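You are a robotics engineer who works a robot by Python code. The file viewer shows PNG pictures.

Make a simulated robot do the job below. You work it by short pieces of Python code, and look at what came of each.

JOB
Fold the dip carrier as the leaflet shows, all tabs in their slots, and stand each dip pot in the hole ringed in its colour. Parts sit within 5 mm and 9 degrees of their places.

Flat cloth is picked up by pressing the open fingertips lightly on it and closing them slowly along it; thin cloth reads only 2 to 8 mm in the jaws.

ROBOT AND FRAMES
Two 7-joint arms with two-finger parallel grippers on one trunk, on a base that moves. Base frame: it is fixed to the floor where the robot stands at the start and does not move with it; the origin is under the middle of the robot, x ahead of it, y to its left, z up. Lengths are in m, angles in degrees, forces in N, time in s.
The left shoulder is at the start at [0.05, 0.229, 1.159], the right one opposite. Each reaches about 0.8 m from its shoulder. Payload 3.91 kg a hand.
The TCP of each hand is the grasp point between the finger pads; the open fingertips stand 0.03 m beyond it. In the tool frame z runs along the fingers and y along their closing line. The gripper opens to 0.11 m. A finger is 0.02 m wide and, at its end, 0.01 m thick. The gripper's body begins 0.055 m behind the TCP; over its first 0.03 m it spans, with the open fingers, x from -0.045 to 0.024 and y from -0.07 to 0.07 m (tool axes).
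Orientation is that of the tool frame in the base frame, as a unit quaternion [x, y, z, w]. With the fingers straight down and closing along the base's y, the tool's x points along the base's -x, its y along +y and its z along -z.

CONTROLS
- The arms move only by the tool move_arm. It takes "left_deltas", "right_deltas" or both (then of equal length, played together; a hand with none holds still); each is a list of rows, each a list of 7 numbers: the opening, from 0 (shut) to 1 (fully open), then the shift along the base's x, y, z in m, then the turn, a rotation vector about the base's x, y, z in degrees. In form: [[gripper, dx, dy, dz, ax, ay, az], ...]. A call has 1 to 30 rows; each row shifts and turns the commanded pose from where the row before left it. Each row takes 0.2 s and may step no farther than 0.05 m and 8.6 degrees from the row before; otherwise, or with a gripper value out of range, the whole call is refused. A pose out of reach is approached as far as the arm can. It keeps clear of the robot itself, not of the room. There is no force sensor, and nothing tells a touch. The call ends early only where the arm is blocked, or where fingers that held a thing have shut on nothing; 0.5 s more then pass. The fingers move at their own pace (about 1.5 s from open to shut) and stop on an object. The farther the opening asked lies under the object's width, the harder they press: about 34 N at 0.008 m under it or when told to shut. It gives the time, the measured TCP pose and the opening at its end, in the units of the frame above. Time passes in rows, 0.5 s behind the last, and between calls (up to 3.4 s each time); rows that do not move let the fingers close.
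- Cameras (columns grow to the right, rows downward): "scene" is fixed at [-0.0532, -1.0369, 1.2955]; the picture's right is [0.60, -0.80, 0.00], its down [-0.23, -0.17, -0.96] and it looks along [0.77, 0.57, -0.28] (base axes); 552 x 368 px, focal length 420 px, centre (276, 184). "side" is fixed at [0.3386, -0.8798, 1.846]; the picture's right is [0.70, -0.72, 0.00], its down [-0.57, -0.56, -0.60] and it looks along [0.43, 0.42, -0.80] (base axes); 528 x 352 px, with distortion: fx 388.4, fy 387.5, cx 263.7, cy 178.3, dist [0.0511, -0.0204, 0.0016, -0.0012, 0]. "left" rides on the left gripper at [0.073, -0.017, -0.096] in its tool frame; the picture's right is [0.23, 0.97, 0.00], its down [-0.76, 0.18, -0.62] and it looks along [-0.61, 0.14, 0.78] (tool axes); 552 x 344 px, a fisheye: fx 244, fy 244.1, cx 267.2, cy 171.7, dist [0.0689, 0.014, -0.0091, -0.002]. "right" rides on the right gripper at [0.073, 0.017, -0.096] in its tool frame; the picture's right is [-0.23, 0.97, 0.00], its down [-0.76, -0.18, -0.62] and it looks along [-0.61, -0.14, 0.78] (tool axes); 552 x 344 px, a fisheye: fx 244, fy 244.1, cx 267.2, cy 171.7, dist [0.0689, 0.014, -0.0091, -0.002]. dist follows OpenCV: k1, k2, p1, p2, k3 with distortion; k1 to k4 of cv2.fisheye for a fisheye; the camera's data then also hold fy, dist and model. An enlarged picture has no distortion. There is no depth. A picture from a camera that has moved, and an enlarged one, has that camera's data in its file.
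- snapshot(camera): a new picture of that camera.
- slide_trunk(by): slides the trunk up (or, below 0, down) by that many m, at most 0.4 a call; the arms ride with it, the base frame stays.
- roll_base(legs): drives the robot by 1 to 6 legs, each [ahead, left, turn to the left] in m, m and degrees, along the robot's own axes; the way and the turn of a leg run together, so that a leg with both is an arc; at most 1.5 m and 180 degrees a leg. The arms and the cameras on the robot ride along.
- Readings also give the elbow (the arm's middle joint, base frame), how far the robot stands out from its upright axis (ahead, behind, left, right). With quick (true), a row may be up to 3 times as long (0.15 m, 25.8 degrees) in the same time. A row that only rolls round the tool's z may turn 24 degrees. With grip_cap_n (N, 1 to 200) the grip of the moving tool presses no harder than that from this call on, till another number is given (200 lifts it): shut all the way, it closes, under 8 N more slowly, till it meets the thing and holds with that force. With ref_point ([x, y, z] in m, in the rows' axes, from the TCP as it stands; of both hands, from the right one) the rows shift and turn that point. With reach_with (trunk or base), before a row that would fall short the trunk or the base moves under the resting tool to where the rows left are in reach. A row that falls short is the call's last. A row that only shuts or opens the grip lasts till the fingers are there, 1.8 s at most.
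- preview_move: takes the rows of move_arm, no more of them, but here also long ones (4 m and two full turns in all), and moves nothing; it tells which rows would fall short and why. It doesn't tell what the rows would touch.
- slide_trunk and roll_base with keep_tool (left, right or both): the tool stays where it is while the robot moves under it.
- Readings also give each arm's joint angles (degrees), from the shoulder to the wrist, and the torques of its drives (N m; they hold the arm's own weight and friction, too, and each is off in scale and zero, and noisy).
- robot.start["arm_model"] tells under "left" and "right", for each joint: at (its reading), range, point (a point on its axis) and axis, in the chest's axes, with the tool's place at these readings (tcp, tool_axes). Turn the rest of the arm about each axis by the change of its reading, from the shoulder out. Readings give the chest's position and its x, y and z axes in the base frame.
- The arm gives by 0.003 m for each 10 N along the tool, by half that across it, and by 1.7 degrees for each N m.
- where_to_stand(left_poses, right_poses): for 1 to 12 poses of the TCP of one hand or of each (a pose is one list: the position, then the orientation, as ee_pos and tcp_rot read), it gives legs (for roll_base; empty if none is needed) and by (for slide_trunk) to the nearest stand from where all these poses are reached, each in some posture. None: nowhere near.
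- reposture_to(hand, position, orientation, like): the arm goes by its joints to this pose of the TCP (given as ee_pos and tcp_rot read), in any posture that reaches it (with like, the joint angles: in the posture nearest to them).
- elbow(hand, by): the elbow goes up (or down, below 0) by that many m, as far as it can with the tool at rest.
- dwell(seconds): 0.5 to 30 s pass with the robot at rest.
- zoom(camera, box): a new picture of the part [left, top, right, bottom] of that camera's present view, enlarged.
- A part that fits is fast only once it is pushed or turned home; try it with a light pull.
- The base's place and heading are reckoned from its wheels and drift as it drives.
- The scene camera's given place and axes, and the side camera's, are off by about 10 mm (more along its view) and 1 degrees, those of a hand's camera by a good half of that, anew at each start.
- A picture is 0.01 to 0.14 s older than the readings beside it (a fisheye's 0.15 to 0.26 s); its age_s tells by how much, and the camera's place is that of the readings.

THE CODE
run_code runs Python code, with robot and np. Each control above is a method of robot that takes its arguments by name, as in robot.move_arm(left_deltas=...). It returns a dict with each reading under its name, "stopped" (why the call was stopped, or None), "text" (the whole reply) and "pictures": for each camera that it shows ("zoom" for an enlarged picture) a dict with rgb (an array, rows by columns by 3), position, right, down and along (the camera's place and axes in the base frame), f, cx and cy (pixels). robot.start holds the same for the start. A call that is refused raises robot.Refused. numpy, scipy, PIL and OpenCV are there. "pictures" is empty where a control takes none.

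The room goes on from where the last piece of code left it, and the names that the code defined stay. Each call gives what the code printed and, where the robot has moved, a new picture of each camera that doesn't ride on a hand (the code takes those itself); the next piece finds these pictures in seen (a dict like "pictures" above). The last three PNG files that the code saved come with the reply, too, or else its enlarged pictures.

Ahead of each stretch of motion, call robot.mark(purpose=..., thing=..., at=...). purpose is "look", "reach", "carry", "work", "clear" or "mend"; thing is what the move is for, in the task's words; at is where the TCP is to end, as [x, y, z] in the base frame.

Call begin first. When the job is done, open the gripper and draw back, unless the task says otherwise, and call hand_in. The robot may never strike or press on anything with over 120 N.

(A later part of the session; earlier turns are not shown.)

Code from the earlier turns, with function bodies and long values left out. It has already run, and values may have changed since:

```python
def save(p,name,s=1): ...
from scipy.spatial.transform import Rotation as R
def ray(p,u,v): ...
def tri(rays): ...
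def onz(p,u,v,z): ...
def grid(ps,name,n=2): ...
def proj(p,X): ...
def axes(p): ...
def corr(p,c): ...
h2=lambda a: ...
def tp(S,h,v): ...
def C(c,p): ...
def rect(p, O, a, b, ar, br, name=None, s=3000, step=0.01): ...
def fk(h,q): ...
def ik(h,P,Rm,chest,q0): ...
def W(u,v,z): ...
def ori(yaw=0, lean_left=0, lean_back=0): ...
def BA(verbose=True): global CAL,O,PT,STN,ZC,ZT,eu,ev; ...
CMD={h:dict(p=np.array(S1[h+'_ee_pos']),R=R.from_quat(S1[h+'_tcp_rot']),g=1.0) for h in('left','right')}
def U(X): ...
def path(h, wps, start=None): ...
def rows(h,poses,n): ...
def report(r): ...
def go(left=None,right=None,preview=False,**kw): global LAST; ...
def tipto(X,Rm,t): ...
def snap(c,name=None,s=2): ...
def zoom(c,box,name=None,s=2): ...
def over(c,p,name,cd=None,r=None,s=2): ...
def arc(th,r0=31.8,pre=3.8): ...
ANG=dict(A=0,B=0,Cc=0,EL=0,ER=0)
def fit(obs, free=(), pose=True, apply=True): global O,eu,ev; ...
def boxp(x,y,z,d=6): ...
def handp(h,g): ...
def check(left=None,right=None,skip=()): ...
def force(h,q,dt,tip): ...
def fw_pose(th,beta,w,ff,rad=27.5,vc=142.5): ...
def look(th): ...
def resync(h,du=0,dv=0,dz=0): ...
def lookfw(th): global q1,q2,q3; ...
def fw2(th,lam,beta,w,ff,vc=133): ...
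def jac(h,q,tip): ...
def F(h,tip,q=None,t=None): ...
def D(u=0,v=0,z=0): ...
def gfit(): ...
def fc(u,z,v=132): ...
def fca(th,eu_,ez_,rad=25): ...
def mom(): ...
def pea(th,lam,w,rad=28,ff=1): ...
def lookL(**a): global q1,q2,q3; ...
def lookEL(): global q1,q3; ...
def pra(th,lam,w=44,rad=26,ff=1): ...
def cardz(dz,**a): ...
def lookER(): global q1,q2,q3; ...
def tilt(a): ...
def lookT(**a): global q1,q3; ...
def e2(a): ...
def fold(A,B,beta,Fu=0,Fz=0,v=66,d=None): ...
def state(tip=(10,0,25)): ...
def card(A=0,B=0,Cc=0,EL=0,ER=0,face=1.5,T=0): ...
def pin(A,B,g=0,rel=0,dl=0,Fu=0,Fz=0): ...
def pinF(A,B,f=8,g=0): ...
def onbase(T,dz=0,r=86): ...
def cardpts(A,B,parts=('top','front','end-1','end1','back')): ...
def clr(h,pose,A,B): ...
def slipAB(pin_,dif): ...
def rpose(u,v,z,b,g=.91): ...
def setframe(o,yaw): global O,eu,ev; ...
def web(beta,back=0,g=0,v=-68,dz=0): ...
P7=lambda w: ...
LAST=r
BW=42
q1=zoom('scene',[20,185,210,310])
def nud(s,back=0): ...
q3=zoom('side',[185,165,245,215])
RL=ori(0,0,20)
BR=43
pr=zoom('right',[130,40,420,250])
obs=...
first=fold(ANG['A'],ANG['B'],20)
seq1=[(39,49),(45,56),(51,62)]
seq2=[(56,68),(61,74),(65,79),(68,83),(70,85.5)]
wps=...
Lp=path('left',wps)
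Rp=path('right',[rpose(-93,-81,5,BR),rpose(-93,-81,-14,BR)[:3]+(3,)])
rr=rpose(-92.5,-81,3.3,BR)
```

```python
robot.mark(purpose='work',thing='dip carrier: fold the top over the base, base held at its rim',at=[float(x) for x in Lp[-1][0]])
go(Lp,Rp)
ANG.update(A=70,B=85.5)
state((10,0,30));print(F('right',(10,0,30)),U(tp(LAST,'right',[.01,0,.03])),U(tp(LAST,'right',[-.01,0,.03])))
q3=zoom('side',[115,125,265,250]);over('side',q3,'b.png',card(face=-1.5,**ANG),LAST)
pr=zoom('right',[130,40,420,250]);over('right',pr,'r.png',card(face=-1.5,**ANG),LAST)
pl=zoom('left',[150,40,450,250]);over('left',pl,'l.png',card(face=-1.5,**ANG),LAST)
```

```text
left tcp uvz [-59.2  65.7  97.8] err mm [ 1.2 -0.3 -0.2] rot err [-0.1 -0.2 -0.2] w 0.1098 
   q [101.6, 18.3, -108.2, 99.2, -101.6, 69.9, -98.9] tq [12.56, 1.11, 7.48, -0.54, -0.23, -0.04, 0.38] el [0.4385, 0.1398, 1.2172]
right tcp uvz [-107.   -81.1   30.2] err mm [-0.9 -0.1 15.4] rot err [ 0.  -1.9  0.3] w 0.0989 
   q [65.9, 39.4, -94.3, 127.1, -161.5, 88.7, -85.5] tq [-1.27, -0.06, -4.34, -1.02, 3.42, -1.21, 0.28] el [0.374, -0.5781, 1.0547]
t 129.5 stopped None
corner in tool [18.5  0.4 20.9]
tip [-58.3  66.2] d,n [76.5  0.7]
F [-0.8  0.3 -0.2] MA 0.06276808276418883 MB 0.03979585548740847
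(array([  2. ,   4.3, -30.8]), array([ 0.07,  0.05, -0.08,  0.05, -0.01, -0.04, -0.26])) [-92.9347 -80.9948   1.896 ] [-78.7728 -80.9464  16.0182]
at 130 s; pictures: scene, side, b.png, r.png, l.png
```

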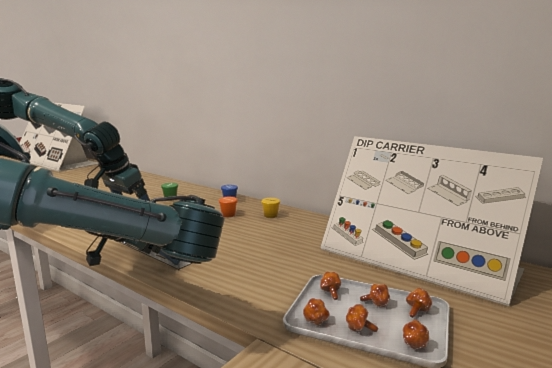

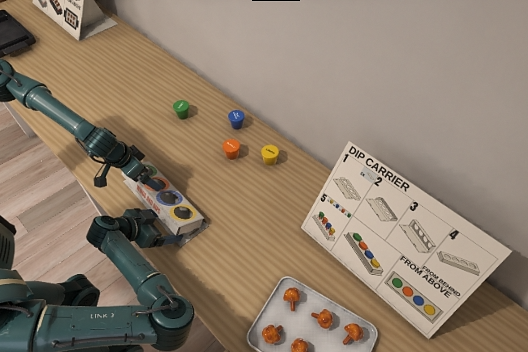

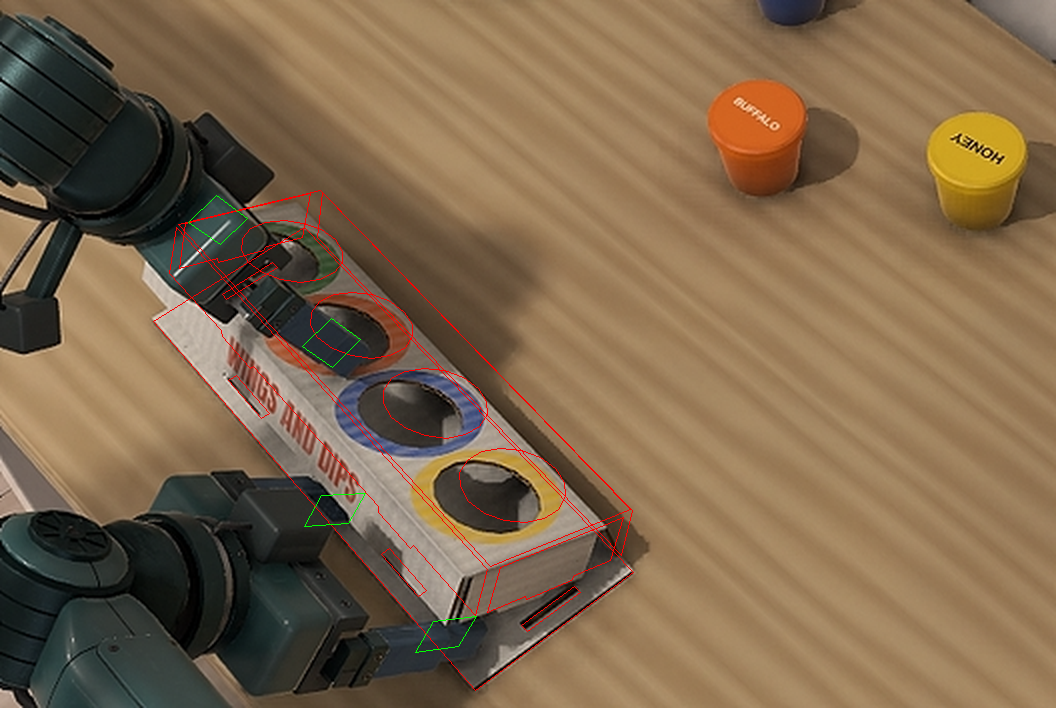

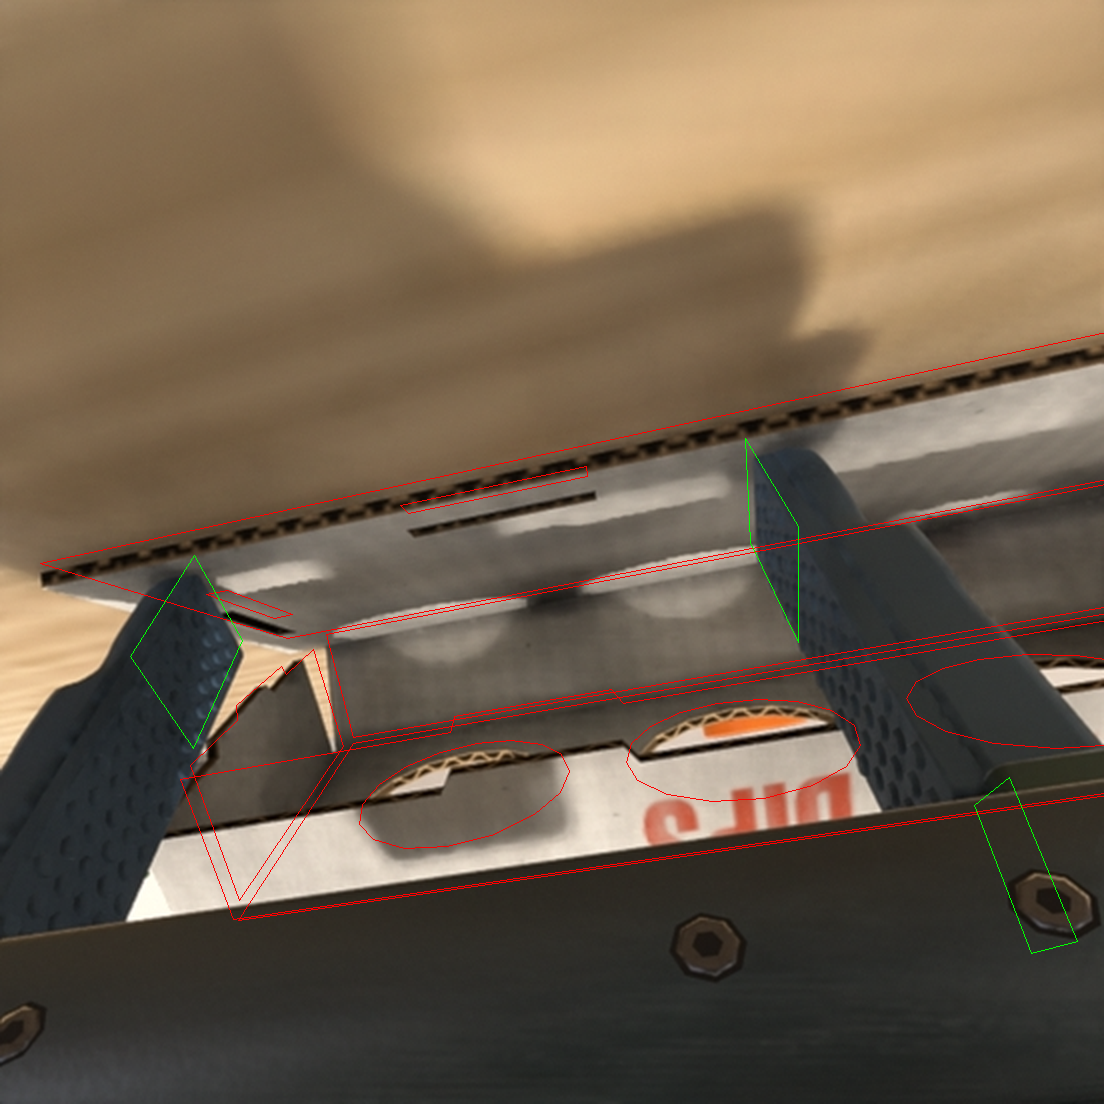

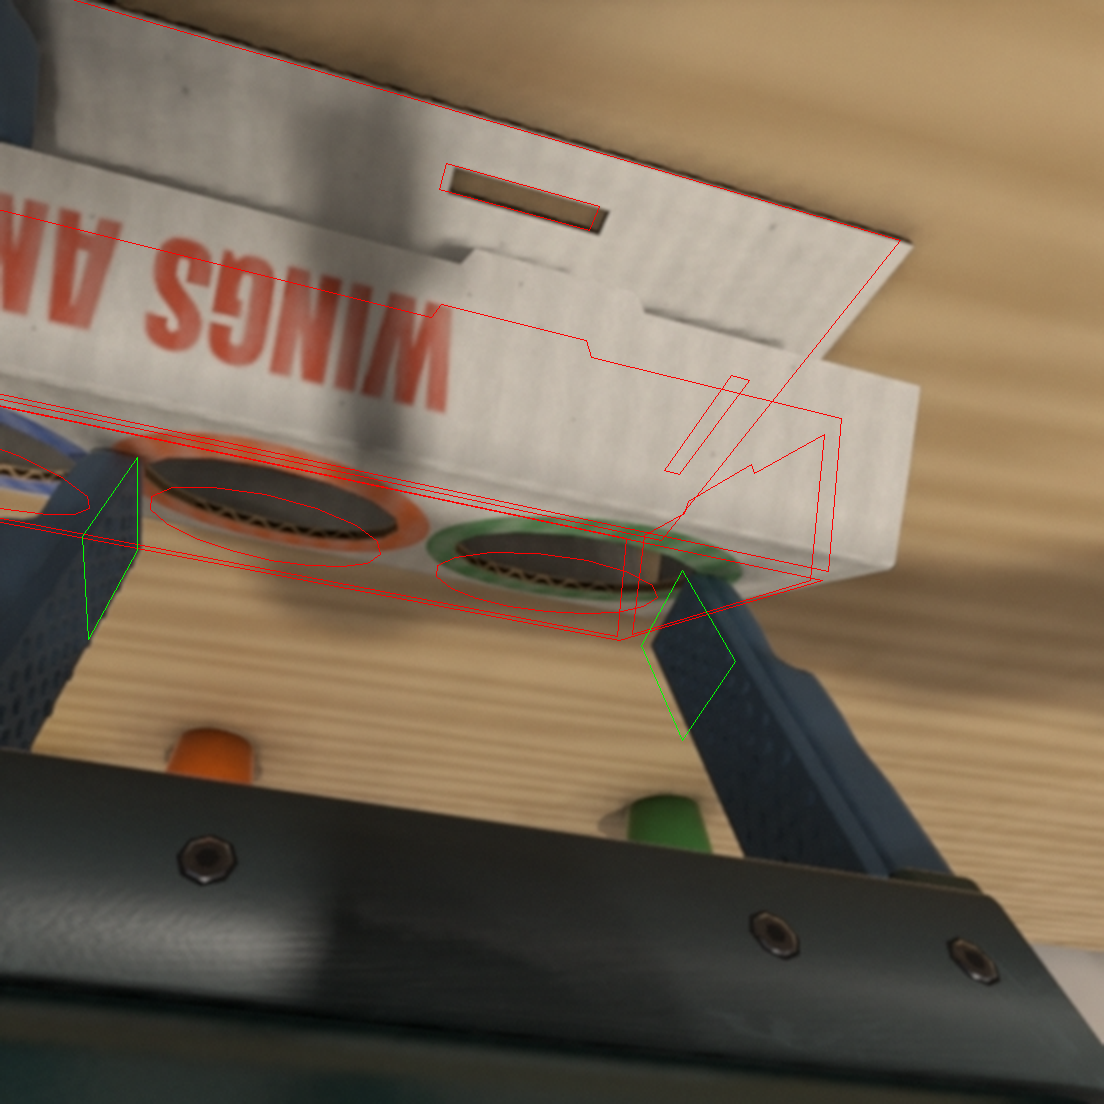

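```python
obs=[('side',q3,'base',0,1,(475,688)),('side',q3,'base',1,1,(632,571)),('side',q3,'base',3,1,(152,319)),('side',q3,'front',10,-1,(141,277)),('side',q3,'front',1,-1,(445,622)),('side',q3,'front',0,-1,(462,575)),('side',q3,'back',1,-1,(607,526)),('side',q3,'end-1',1,-1,(584,574)),
('left',pl,'front',10,-1,(920,386)),('left',pl,'front',11,-1,(893,566)),('left',pl,'base',3,1,(912,245)),('left',pl,'front',7,-1,(472,246)),('left',pl,'front',8,-1,(637,291)),
('right',pr,'base',0,1,(43,587)),('right',pr,'front',3,0,(448,772)),('right',pr,'front',4,0,(624,743))]
fit(obs,free=('A','B','Cc'))
state((10,0,30))
rr=(np.array(LAST['right_ee_pos']),R.from_quat(LAST['right_tcp_rot']),.9);print(clr('right',rr,ANG['A'],ANG['B']))
print(np.round(card(face=-1.5,**ANG)['front'][1],1))
over('side',q3,'b.png',card(face=-1.5,**ANG),LAST);over('left',pl,'l.png',card(face=-1.5,**ANG),LAST)
q4=zoom('side',[165,205,215,250]);over('side',q4,'a.png',{},None)
```

```text
shift [-0.3528  0.5138 -0.1067] {'A': 94.6, 'B': 57.1, 'Cc': 87.5} res [-1.1 -0.3 -0.2 -0.6 -0.3 -0.8 -0.2 -0.1  0.1  1.   0.6  0.5  0.6 -0.8 -0.6  1.   1.  -0.1 -0.3 -1.3 -0.1  0.1 -0.6  0.8 -0.3  0.5  0.2 -0.8 -0.3
  0.2  0.1  0. ]
[ 0.6384 -0.211   0.8622] -3.0979324467568223
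corner in tool [26.9  1.  10.1]
tip [-58.   66.2] d,n [62.9  0.7]
F [-0.8  0.3 -0.2] MA 0.06272175294910899 MB 0.03539351328997509
9.886811947864535
[ -97.9 -143.7   50.1]
at 130 s; pictures: b.png, l.png, a.png
```

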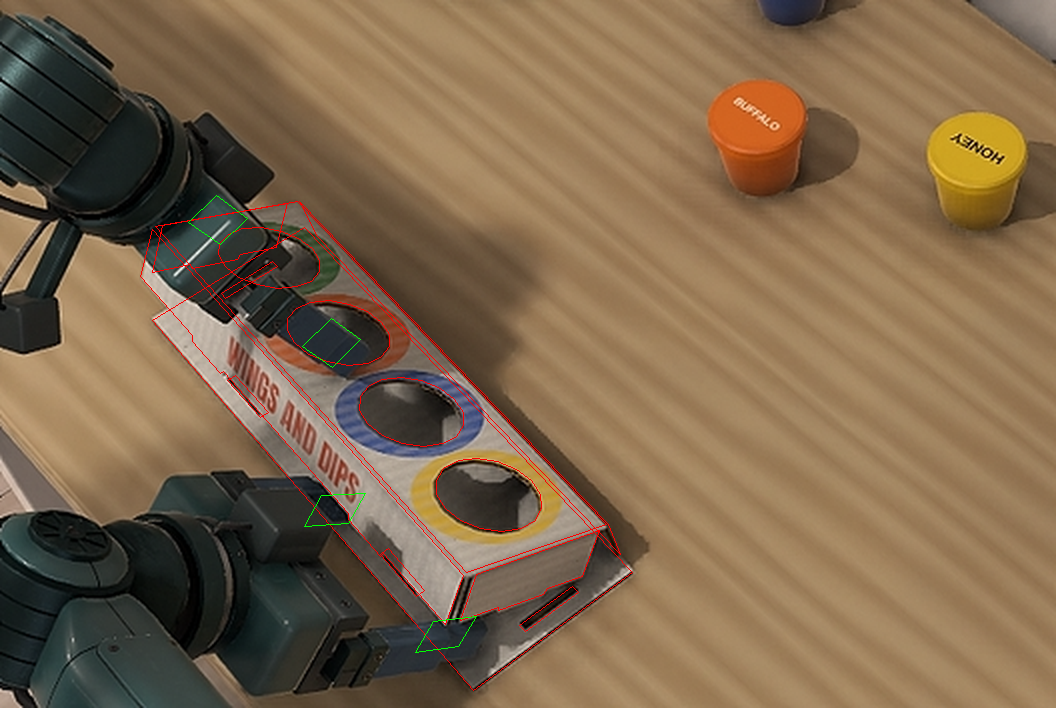

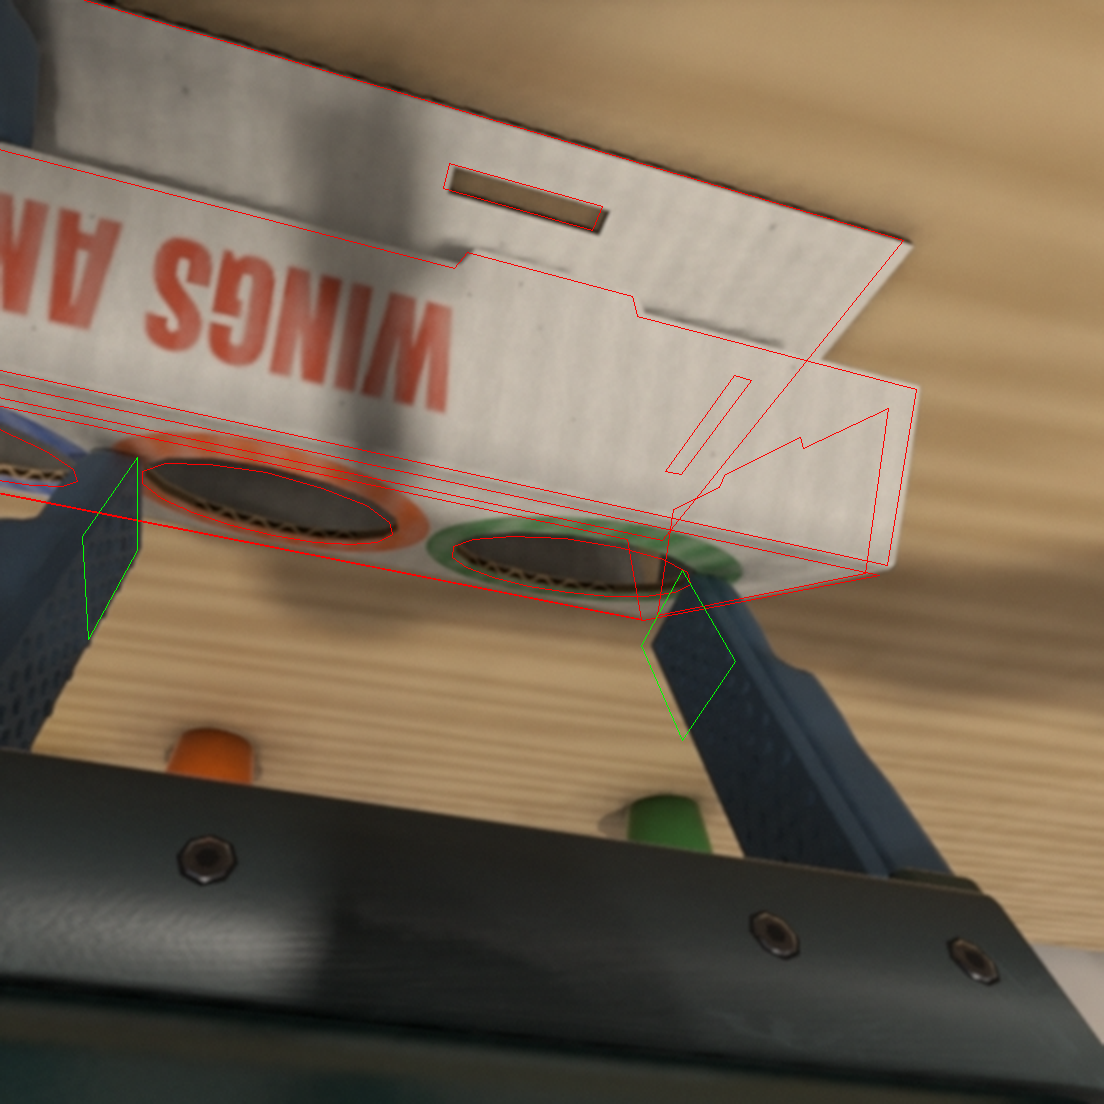

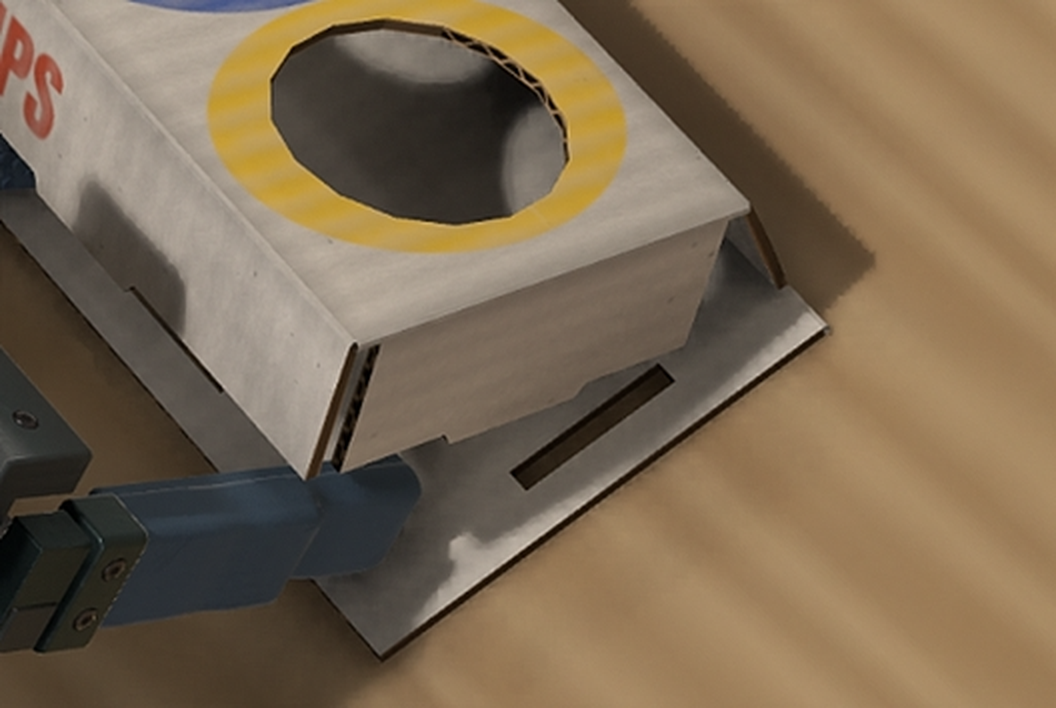

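```python
ANG['Cc']=90
def lpose(u,z,b,g,v=68,n=1):
    Rm=ori(0,0,b);return (tipto(W(u,v,z),Rm,[10,0,30]),Rm,g,n)
t0=U(CMD['left']['p']+CMD['left']['R'].apply([.01,0,.03]));print(t0)
Lp=path('left',[lpose(t0[0],t0[2],17,.5,67),lpose(t0[0],t0[2]-.5,12,.5),lpose(t0[0],t0[2]-2,6,.5),lpose(t0[0]+1,t0[2]-7,2,.5),lpose(-57,50,0,.5,n=2),(None,None,None,2)])
Rp=path('right',[(CMD['right']['p']+D(0,0,-3.5),None,None,1)])
check(Lp,Rp)
robot.mark(purpose='reach',thing='dip carrier: web between the green and orange holes',at=[float(x) for x in Lp[-1][0]])
go(Lp,Rp)
ANG.update(A=92,B=50)
q3=zoom('side',[115,125,265,250]);over('side',q3,'b.png',card(face=-1.5,**ANG),LAST)
pr=zoom('right',[130,40,420,250]);over('right',pr,'r.png',card(face=-1.5,**ANG),LAST)
pl=zoom('left',[150,40,450,250]);over('left',pl,'l.png',card(face=-1.5,**ANG),LAST)
```

```text
[-59.3814  65.3757  66.376 ]
hands | L finger z, body z, pots | R finger z, body z, pots
[[ 59  65  73  72  70  68  68  68]
 [ 66  66  64  59  55  50  50  50]
 [144 146 147 144 139 135 135 135]
 [238 237 231 221 216 211 211 211]
 [-17 -17 -17 -17 -17 -17 -17 -17]
 [  4   4   4   4   4   4   4   4]
 [275 275 275 275 275 275 275 275]]
left tcp uvz [-47.9  68.3  80.8] err mm [-0.9  0.3  0.8] rot err [-0.1 -0.2  0.1] w 0.055 
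   q [95.7, 13.7, -104.1, 78.8, -81.9, 78.6, -119.6] tq [14.39, -0.71, 7.43, -0.71, -0.12, -0.09, 0.27] el [0.4482, 0.1145, 1.1841]
right tcp uvz [-106.6  -79.3   30.2] err mm [-0.9  2.4 18.9] rot err [-0.3 -2.7  0.2] w 0.0993 
   q [65.7, 38.7, -94.6, 126.8, -162.6, 89.2, -85.1] tq [-4.71, 1.27, -7.16, -2.62, 4.71, -0.84, 0.34] el [0.3758, -0.5769, 1.0561]
t 131.4 stopped None
at 131 s; pictures: scene, side, b.png, r.png, l.png
```

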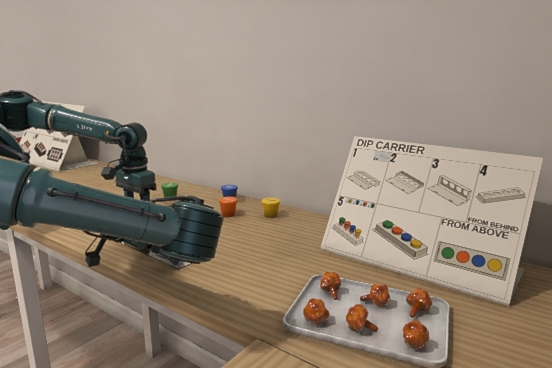

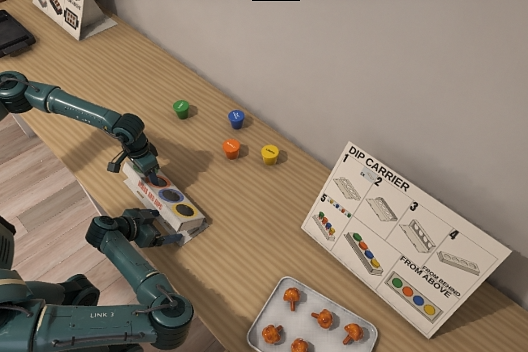

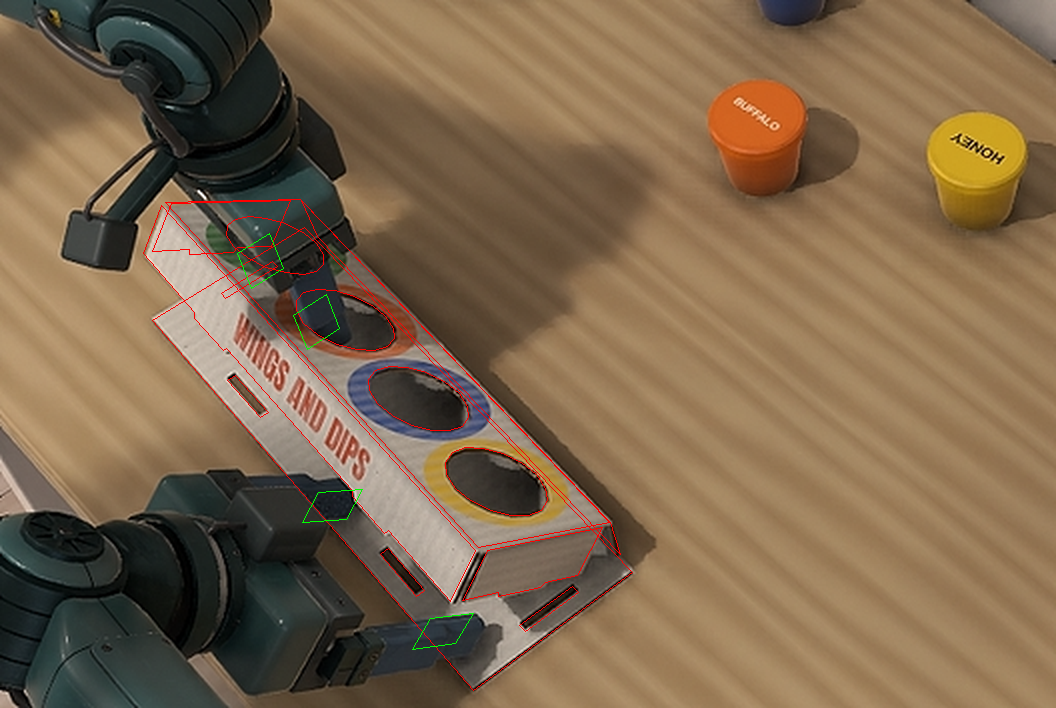

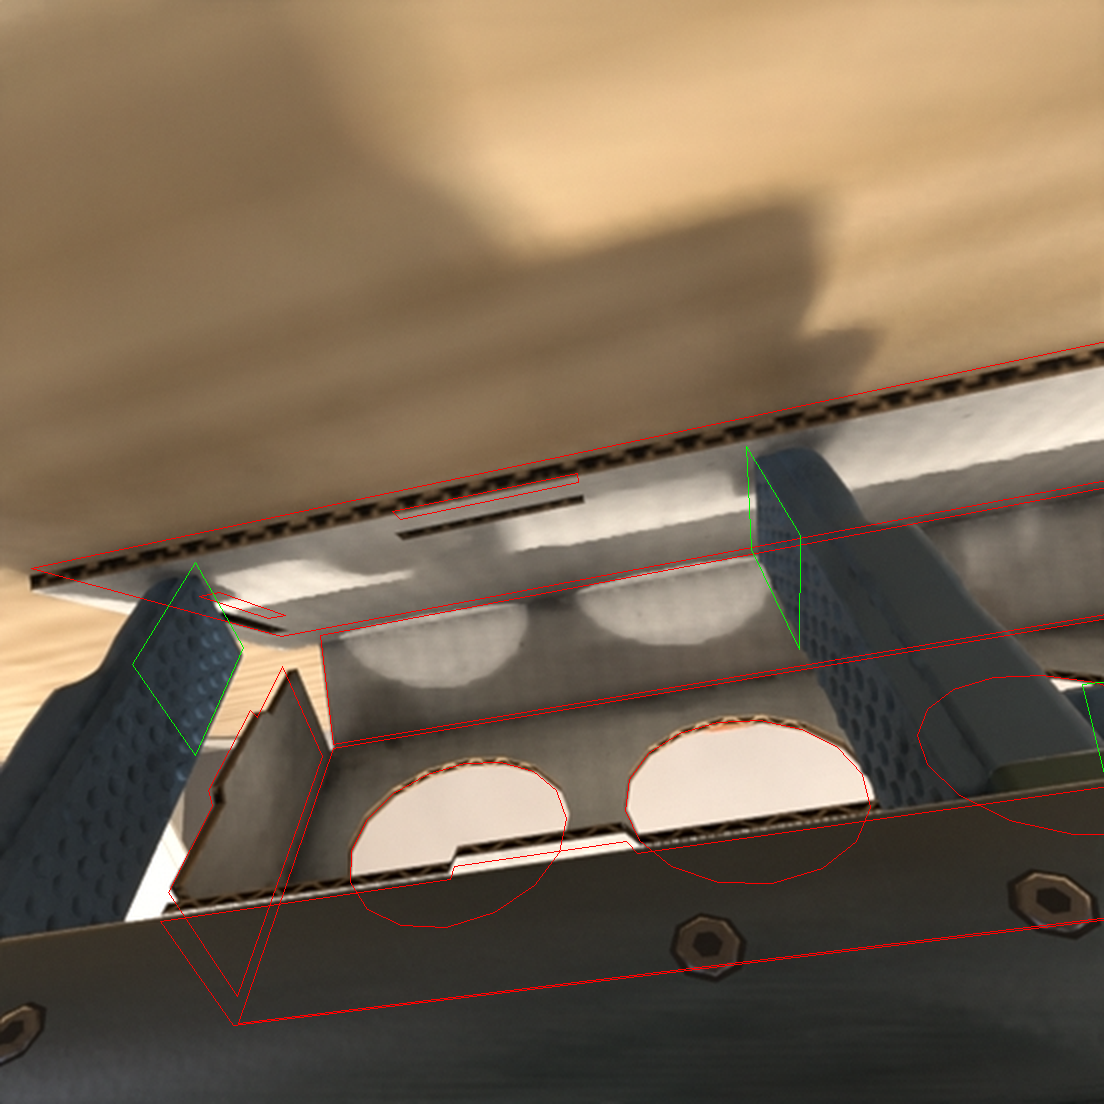

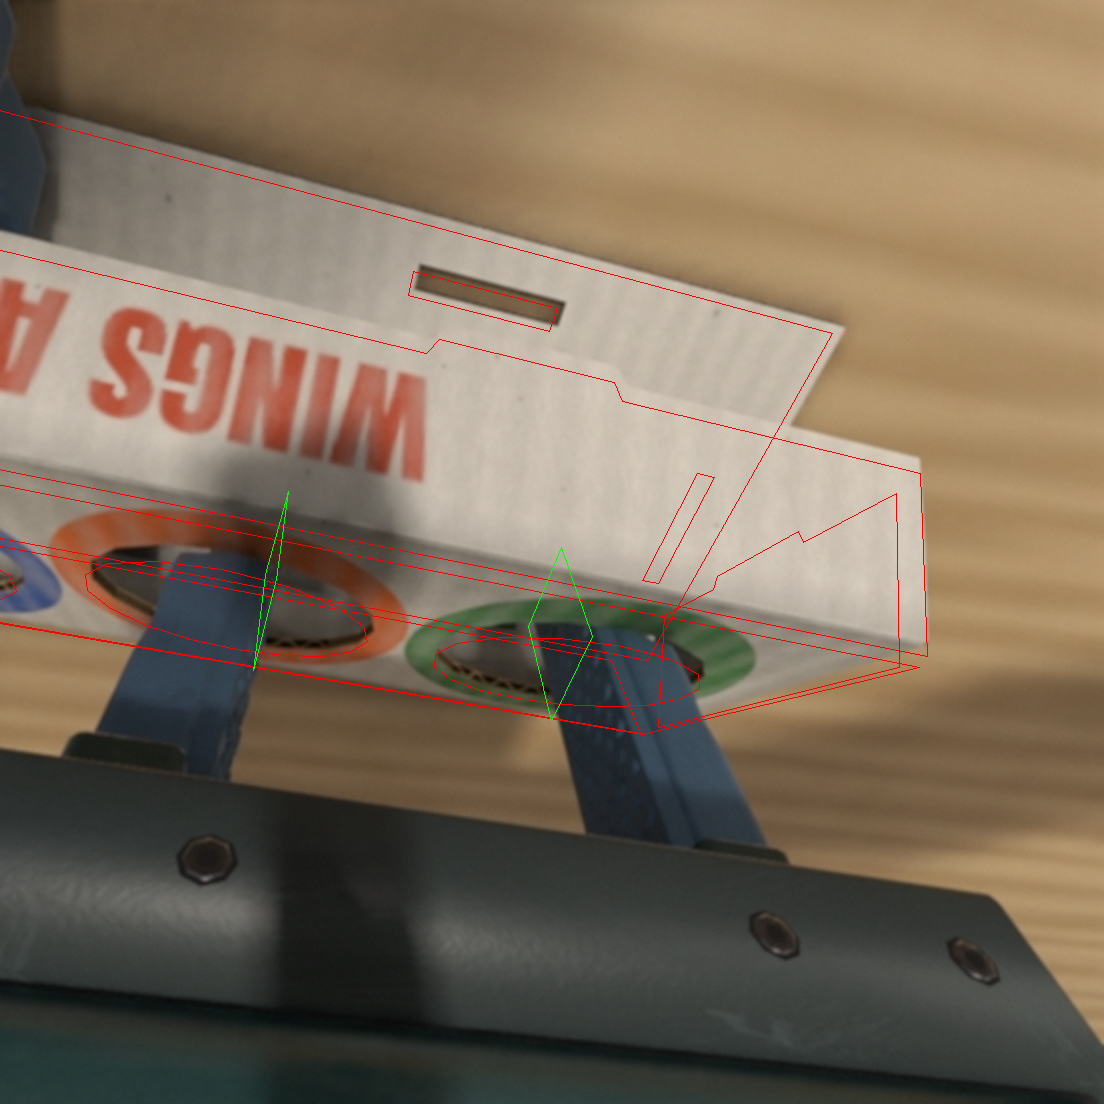

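```python
def wp(A,B,tilt=24,s=15,Fu=0,Fz=0,g=0,v=68.5,n=1):
    ph=A+B;c=np.array([-.4,2.3])+33.5*e2(A)+43.9*e2(ph);Rm=ori(0,0,ph-180+tilt)
    return (tipto(W(c[0]+.35*Fu,v,c[1]+.6*Fz),Rm,[0,0,s]),Rm,g,n)
Lp=path('left',[wp(96,50,n=4),(None,None,None,3)])
print([np.round(U(p+Rm.apply([.01,0,.03])),1).tolist() for p,Rm,g in Lp])
go(Lp,None)
ANG.update(A=96,B=50)
print(F('left',(0,0,15)),F('right',(10,0,30)))
q3=zoom('side',[115,125,265,250]);over('side',q3,'b.png',card(face=-1.5,**ANG),LAST)
pr=zoom('right',[130,40,420,250]);over('right',pr,'r.png',card(face=-1.5,**ANG),LAST)
pl=zoom('left',[150,40,450,250]);over('left',pl,'l.png',card(face=-1.5,**ANG),LAST)
```

```text
[[-56.0, 68.1, 49.2], [-54.9, 68.3, 48.5], [-53.8, 68.4, 47.8], [-52.7, 68.5, 47.1], [-52.7, 68.5, 47.1], [-52.7, 68.5, 47.1], [-52.7, 68.5, 47.1]]
left tcp uvz [-37.2  68.1  78. ] err mm [ 0.5 -0.4  3.1] rot err [-0.3 -0.4  0.1] w 0.0167 
   q [92.7, 9.0, -102.2, 65.0, -74.6, 86.4, -129.0] tq [12.62, 1.3, 5.73, -0.89, -0.19, 0.09, 0.23] el [0.4515, 0.0893, 1.171]
right tcp uvz [-106.5  -79.2   30.2] err mm [-0.8  2.5 18.9] rot err [-0.3 -2.8  0.2] w 0.0993 
   q [65.7, 38.7, -94.6, 126.7, -162.6, 89.2, -85.1] tq [-4.76, 1.87, -7.01, -2.44, 4.75, -0.86, 0.31] el [0.3781, -0.5758, 1.0512]
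t 132.8 stopped None
(array([-0.1,  1. , -4.4]), array([ 0.01, -0.54,  0.02, -0.05, -0.02,  0.01,  0.03])) (array([  2.,   2., -39.]), array([ 0.24, -0.39, -0.32, -0.03, -0.02, -0.03, -0.32]))
at 133 s; pictures: scene, side, b.png, r.png, l.png
```

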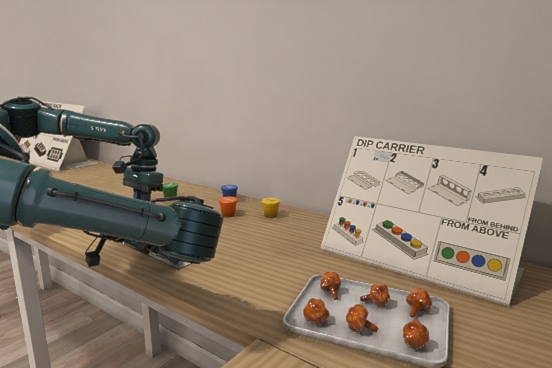

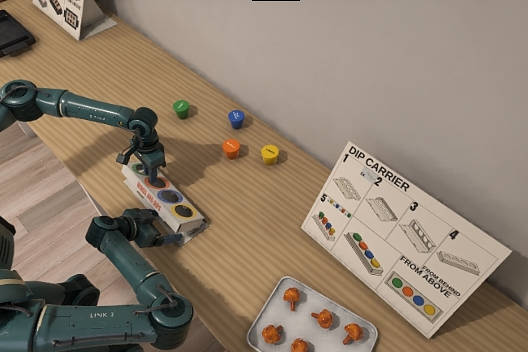

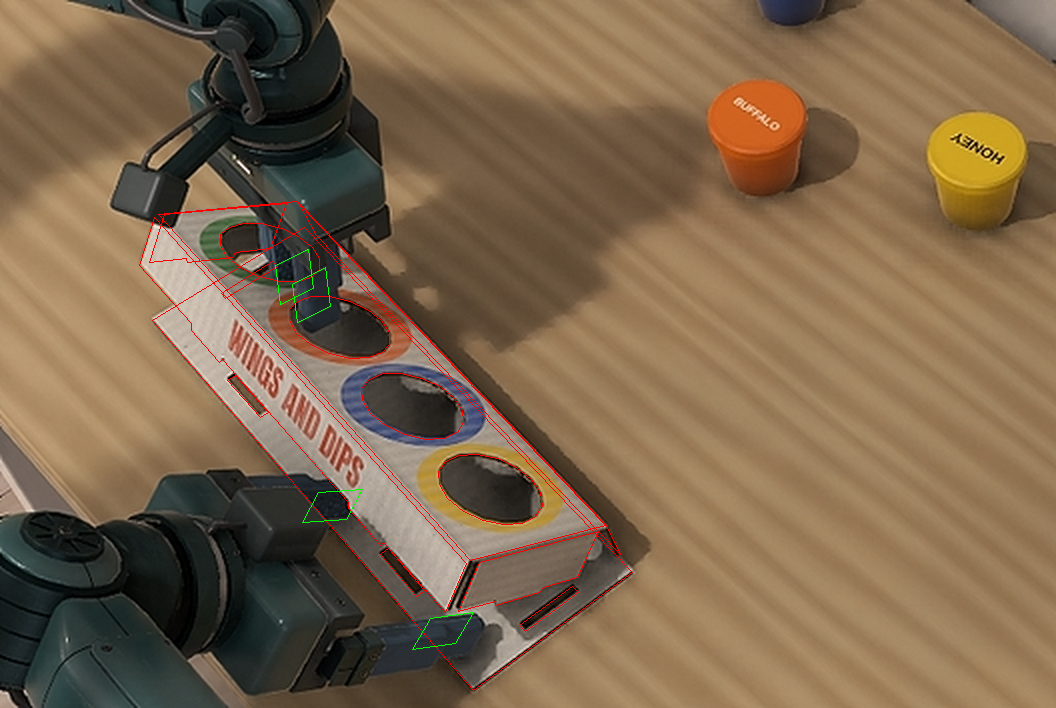

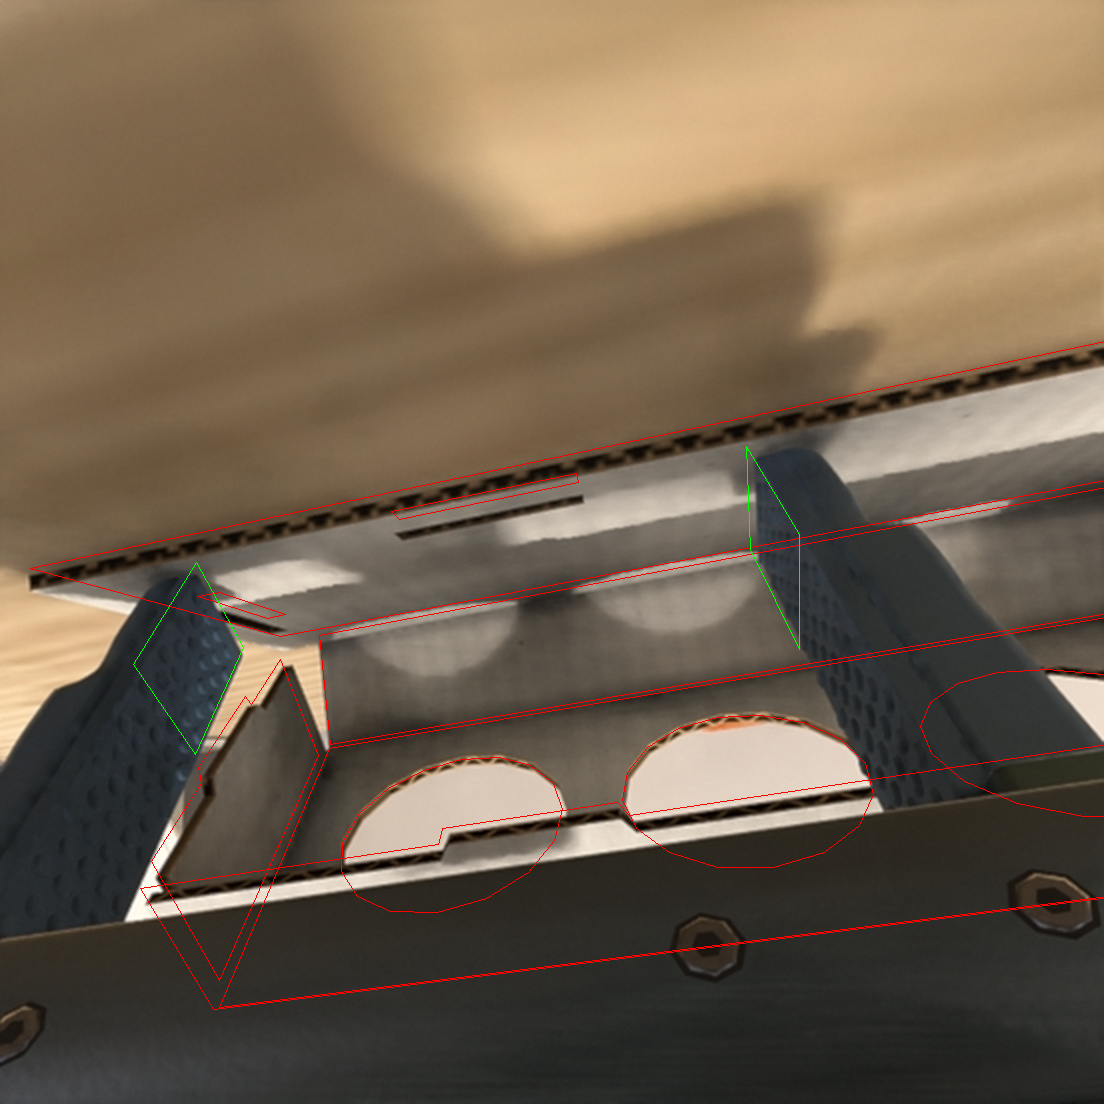

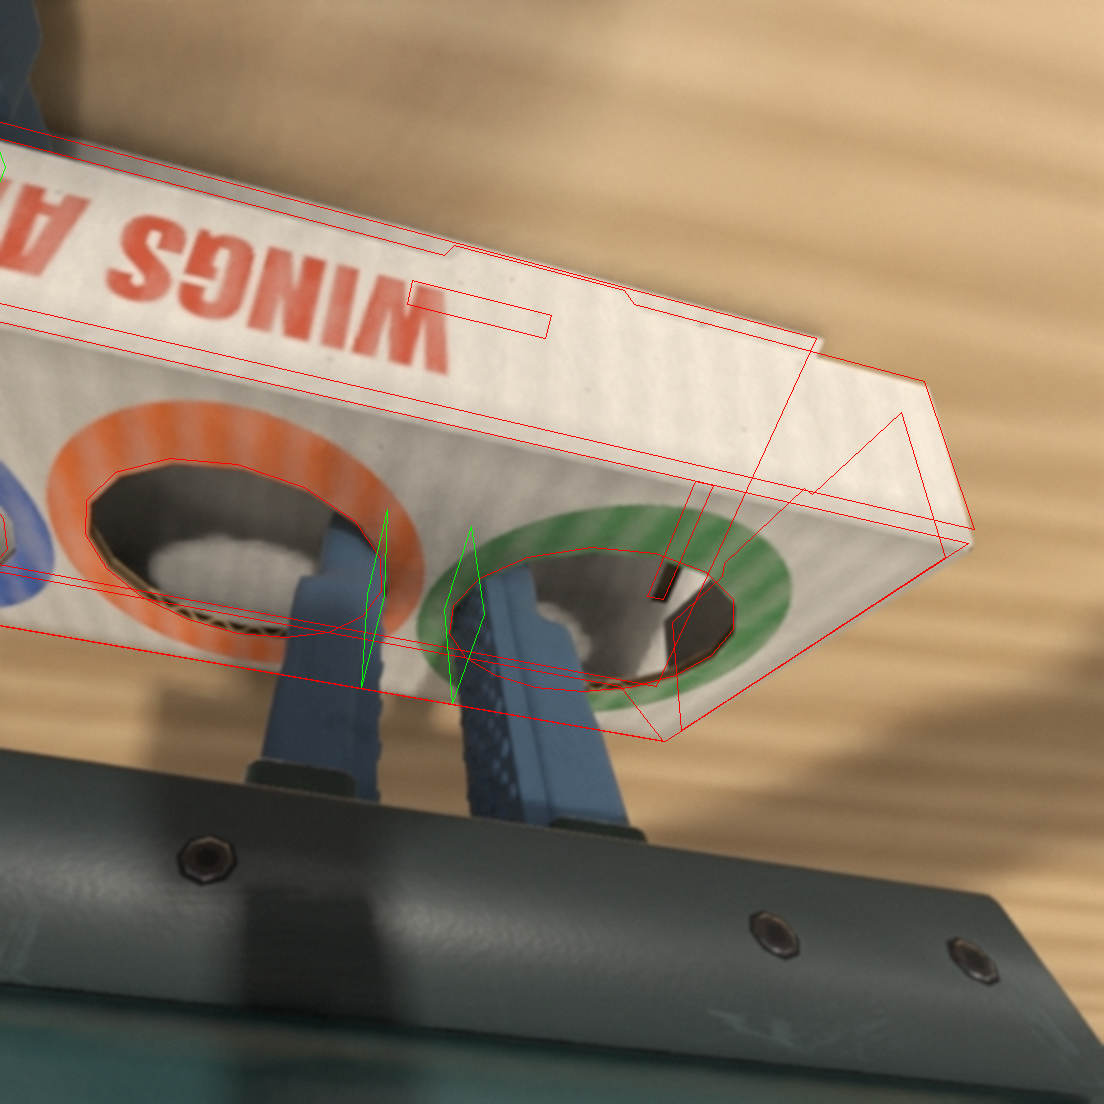

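```python
def wf(A,B,sh=0,ax=6,n=1):
    a=np.radians(A);return wp(A,B,tilt=24.3,s=17.8,Fu=sh*np.sin(a)-ax*np.cos(a),Fz=-sh*np.cos(a)-ax*np.sin(a),n=n)
seq=[(92,56,1),(87,64,2),(82,72,3),(77,80,3.5),(73,87,4),(69.5,92.5,4)]
rr=(np.array(LAST['right_ee_pos']),R.from_quat(LAST['right_tcp_rot']),.9)
print([round(clr('right',rr,A,B),1) for A,B,_ in seq])
Lp=path('left',[wf(*s) for s in seq]+[(None,None,None,8)])
check(Lp[:6],None)
robot.mark(purpose='work',thing='dip carrier: square the top to the back wall',at=[float(x) for x in Lp[-1][0]])
go(Lp,None)
ANG.update(A=69.5,B=92.5)
print(F('left',(0,0,17.8)),F('right',(10,0,30)))
q3=zoom('side',[115,125,265,250]);over('side',q3,'b.png',card(face=-1.5,**ANG),LAST)
pr=zoom('right',[130,40,420,250]);over('right',pr,'r.png',card(face=-1.5,**ANG),LAST)
pl=zoom('left',[150,10,450,220]);over('left',pl,'l.png',card(face=-1.5,**ANG),LAST)
```

```text
[np.float64(15.9), np.float64(13.8), np.float64(11.6), np.float64(9.3), np.float64(7.0), np.float64(6.6)]
hands | L finger z, body z, pots | R finger z, body z, pots
[[ 86  80  74  68  63  60]
 [ 42  40  38  36  32  30]
 [124 124 123 120 116 113]
 [189 191 193 195 197 198]
 [-17 -17 -17 -17 -17 -17]
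 [  4   4   4   4   4   4]
 [275 275 275 275 275 275]]
left tcp uvz [-33.   68.4  64.6] err mm [-1.2 -0.1  3.9] rot err [-0.2 -0.1 -0.1] w 0.0166 
   q [95.9, 13.5, -107.4, 80.2, -87.0, 72.4, -117.1] tq [11.77, 0.72, 5.76, -2.18, -0.69, -0.51, 0.27] el [0.4481, 0.1127, 1.182]
right tcp uvz [-106.5  -79.1   30.2] err mm [-0.8  2.6 18.9] rot err [-0.3 -2.8  0.2] w 0.0994 
   q [65.7, 38.7, -94.6, 126.7, -162.6, 89.2, -85.1] tq [-4.66, 1.46, -7.08, -2.2, 4.69, -0.77, 0.32] el [0.3781, -0.5758, 1.0512]
t 135.7 stopped None
(array([ 3.9, -0.5, -7. ]), array([-0.16,  0.1 ,  0.13,  0.24, -0.01,  0.  , -0.01])) (array([  1.3,   1.6, -38. ]), array([ 0.35,  0.04, -0.09, -0.03,  0.01, -0.05, -0.33]))
at 136 s; pictures: scene, side, b.png, r.png, l.png
```

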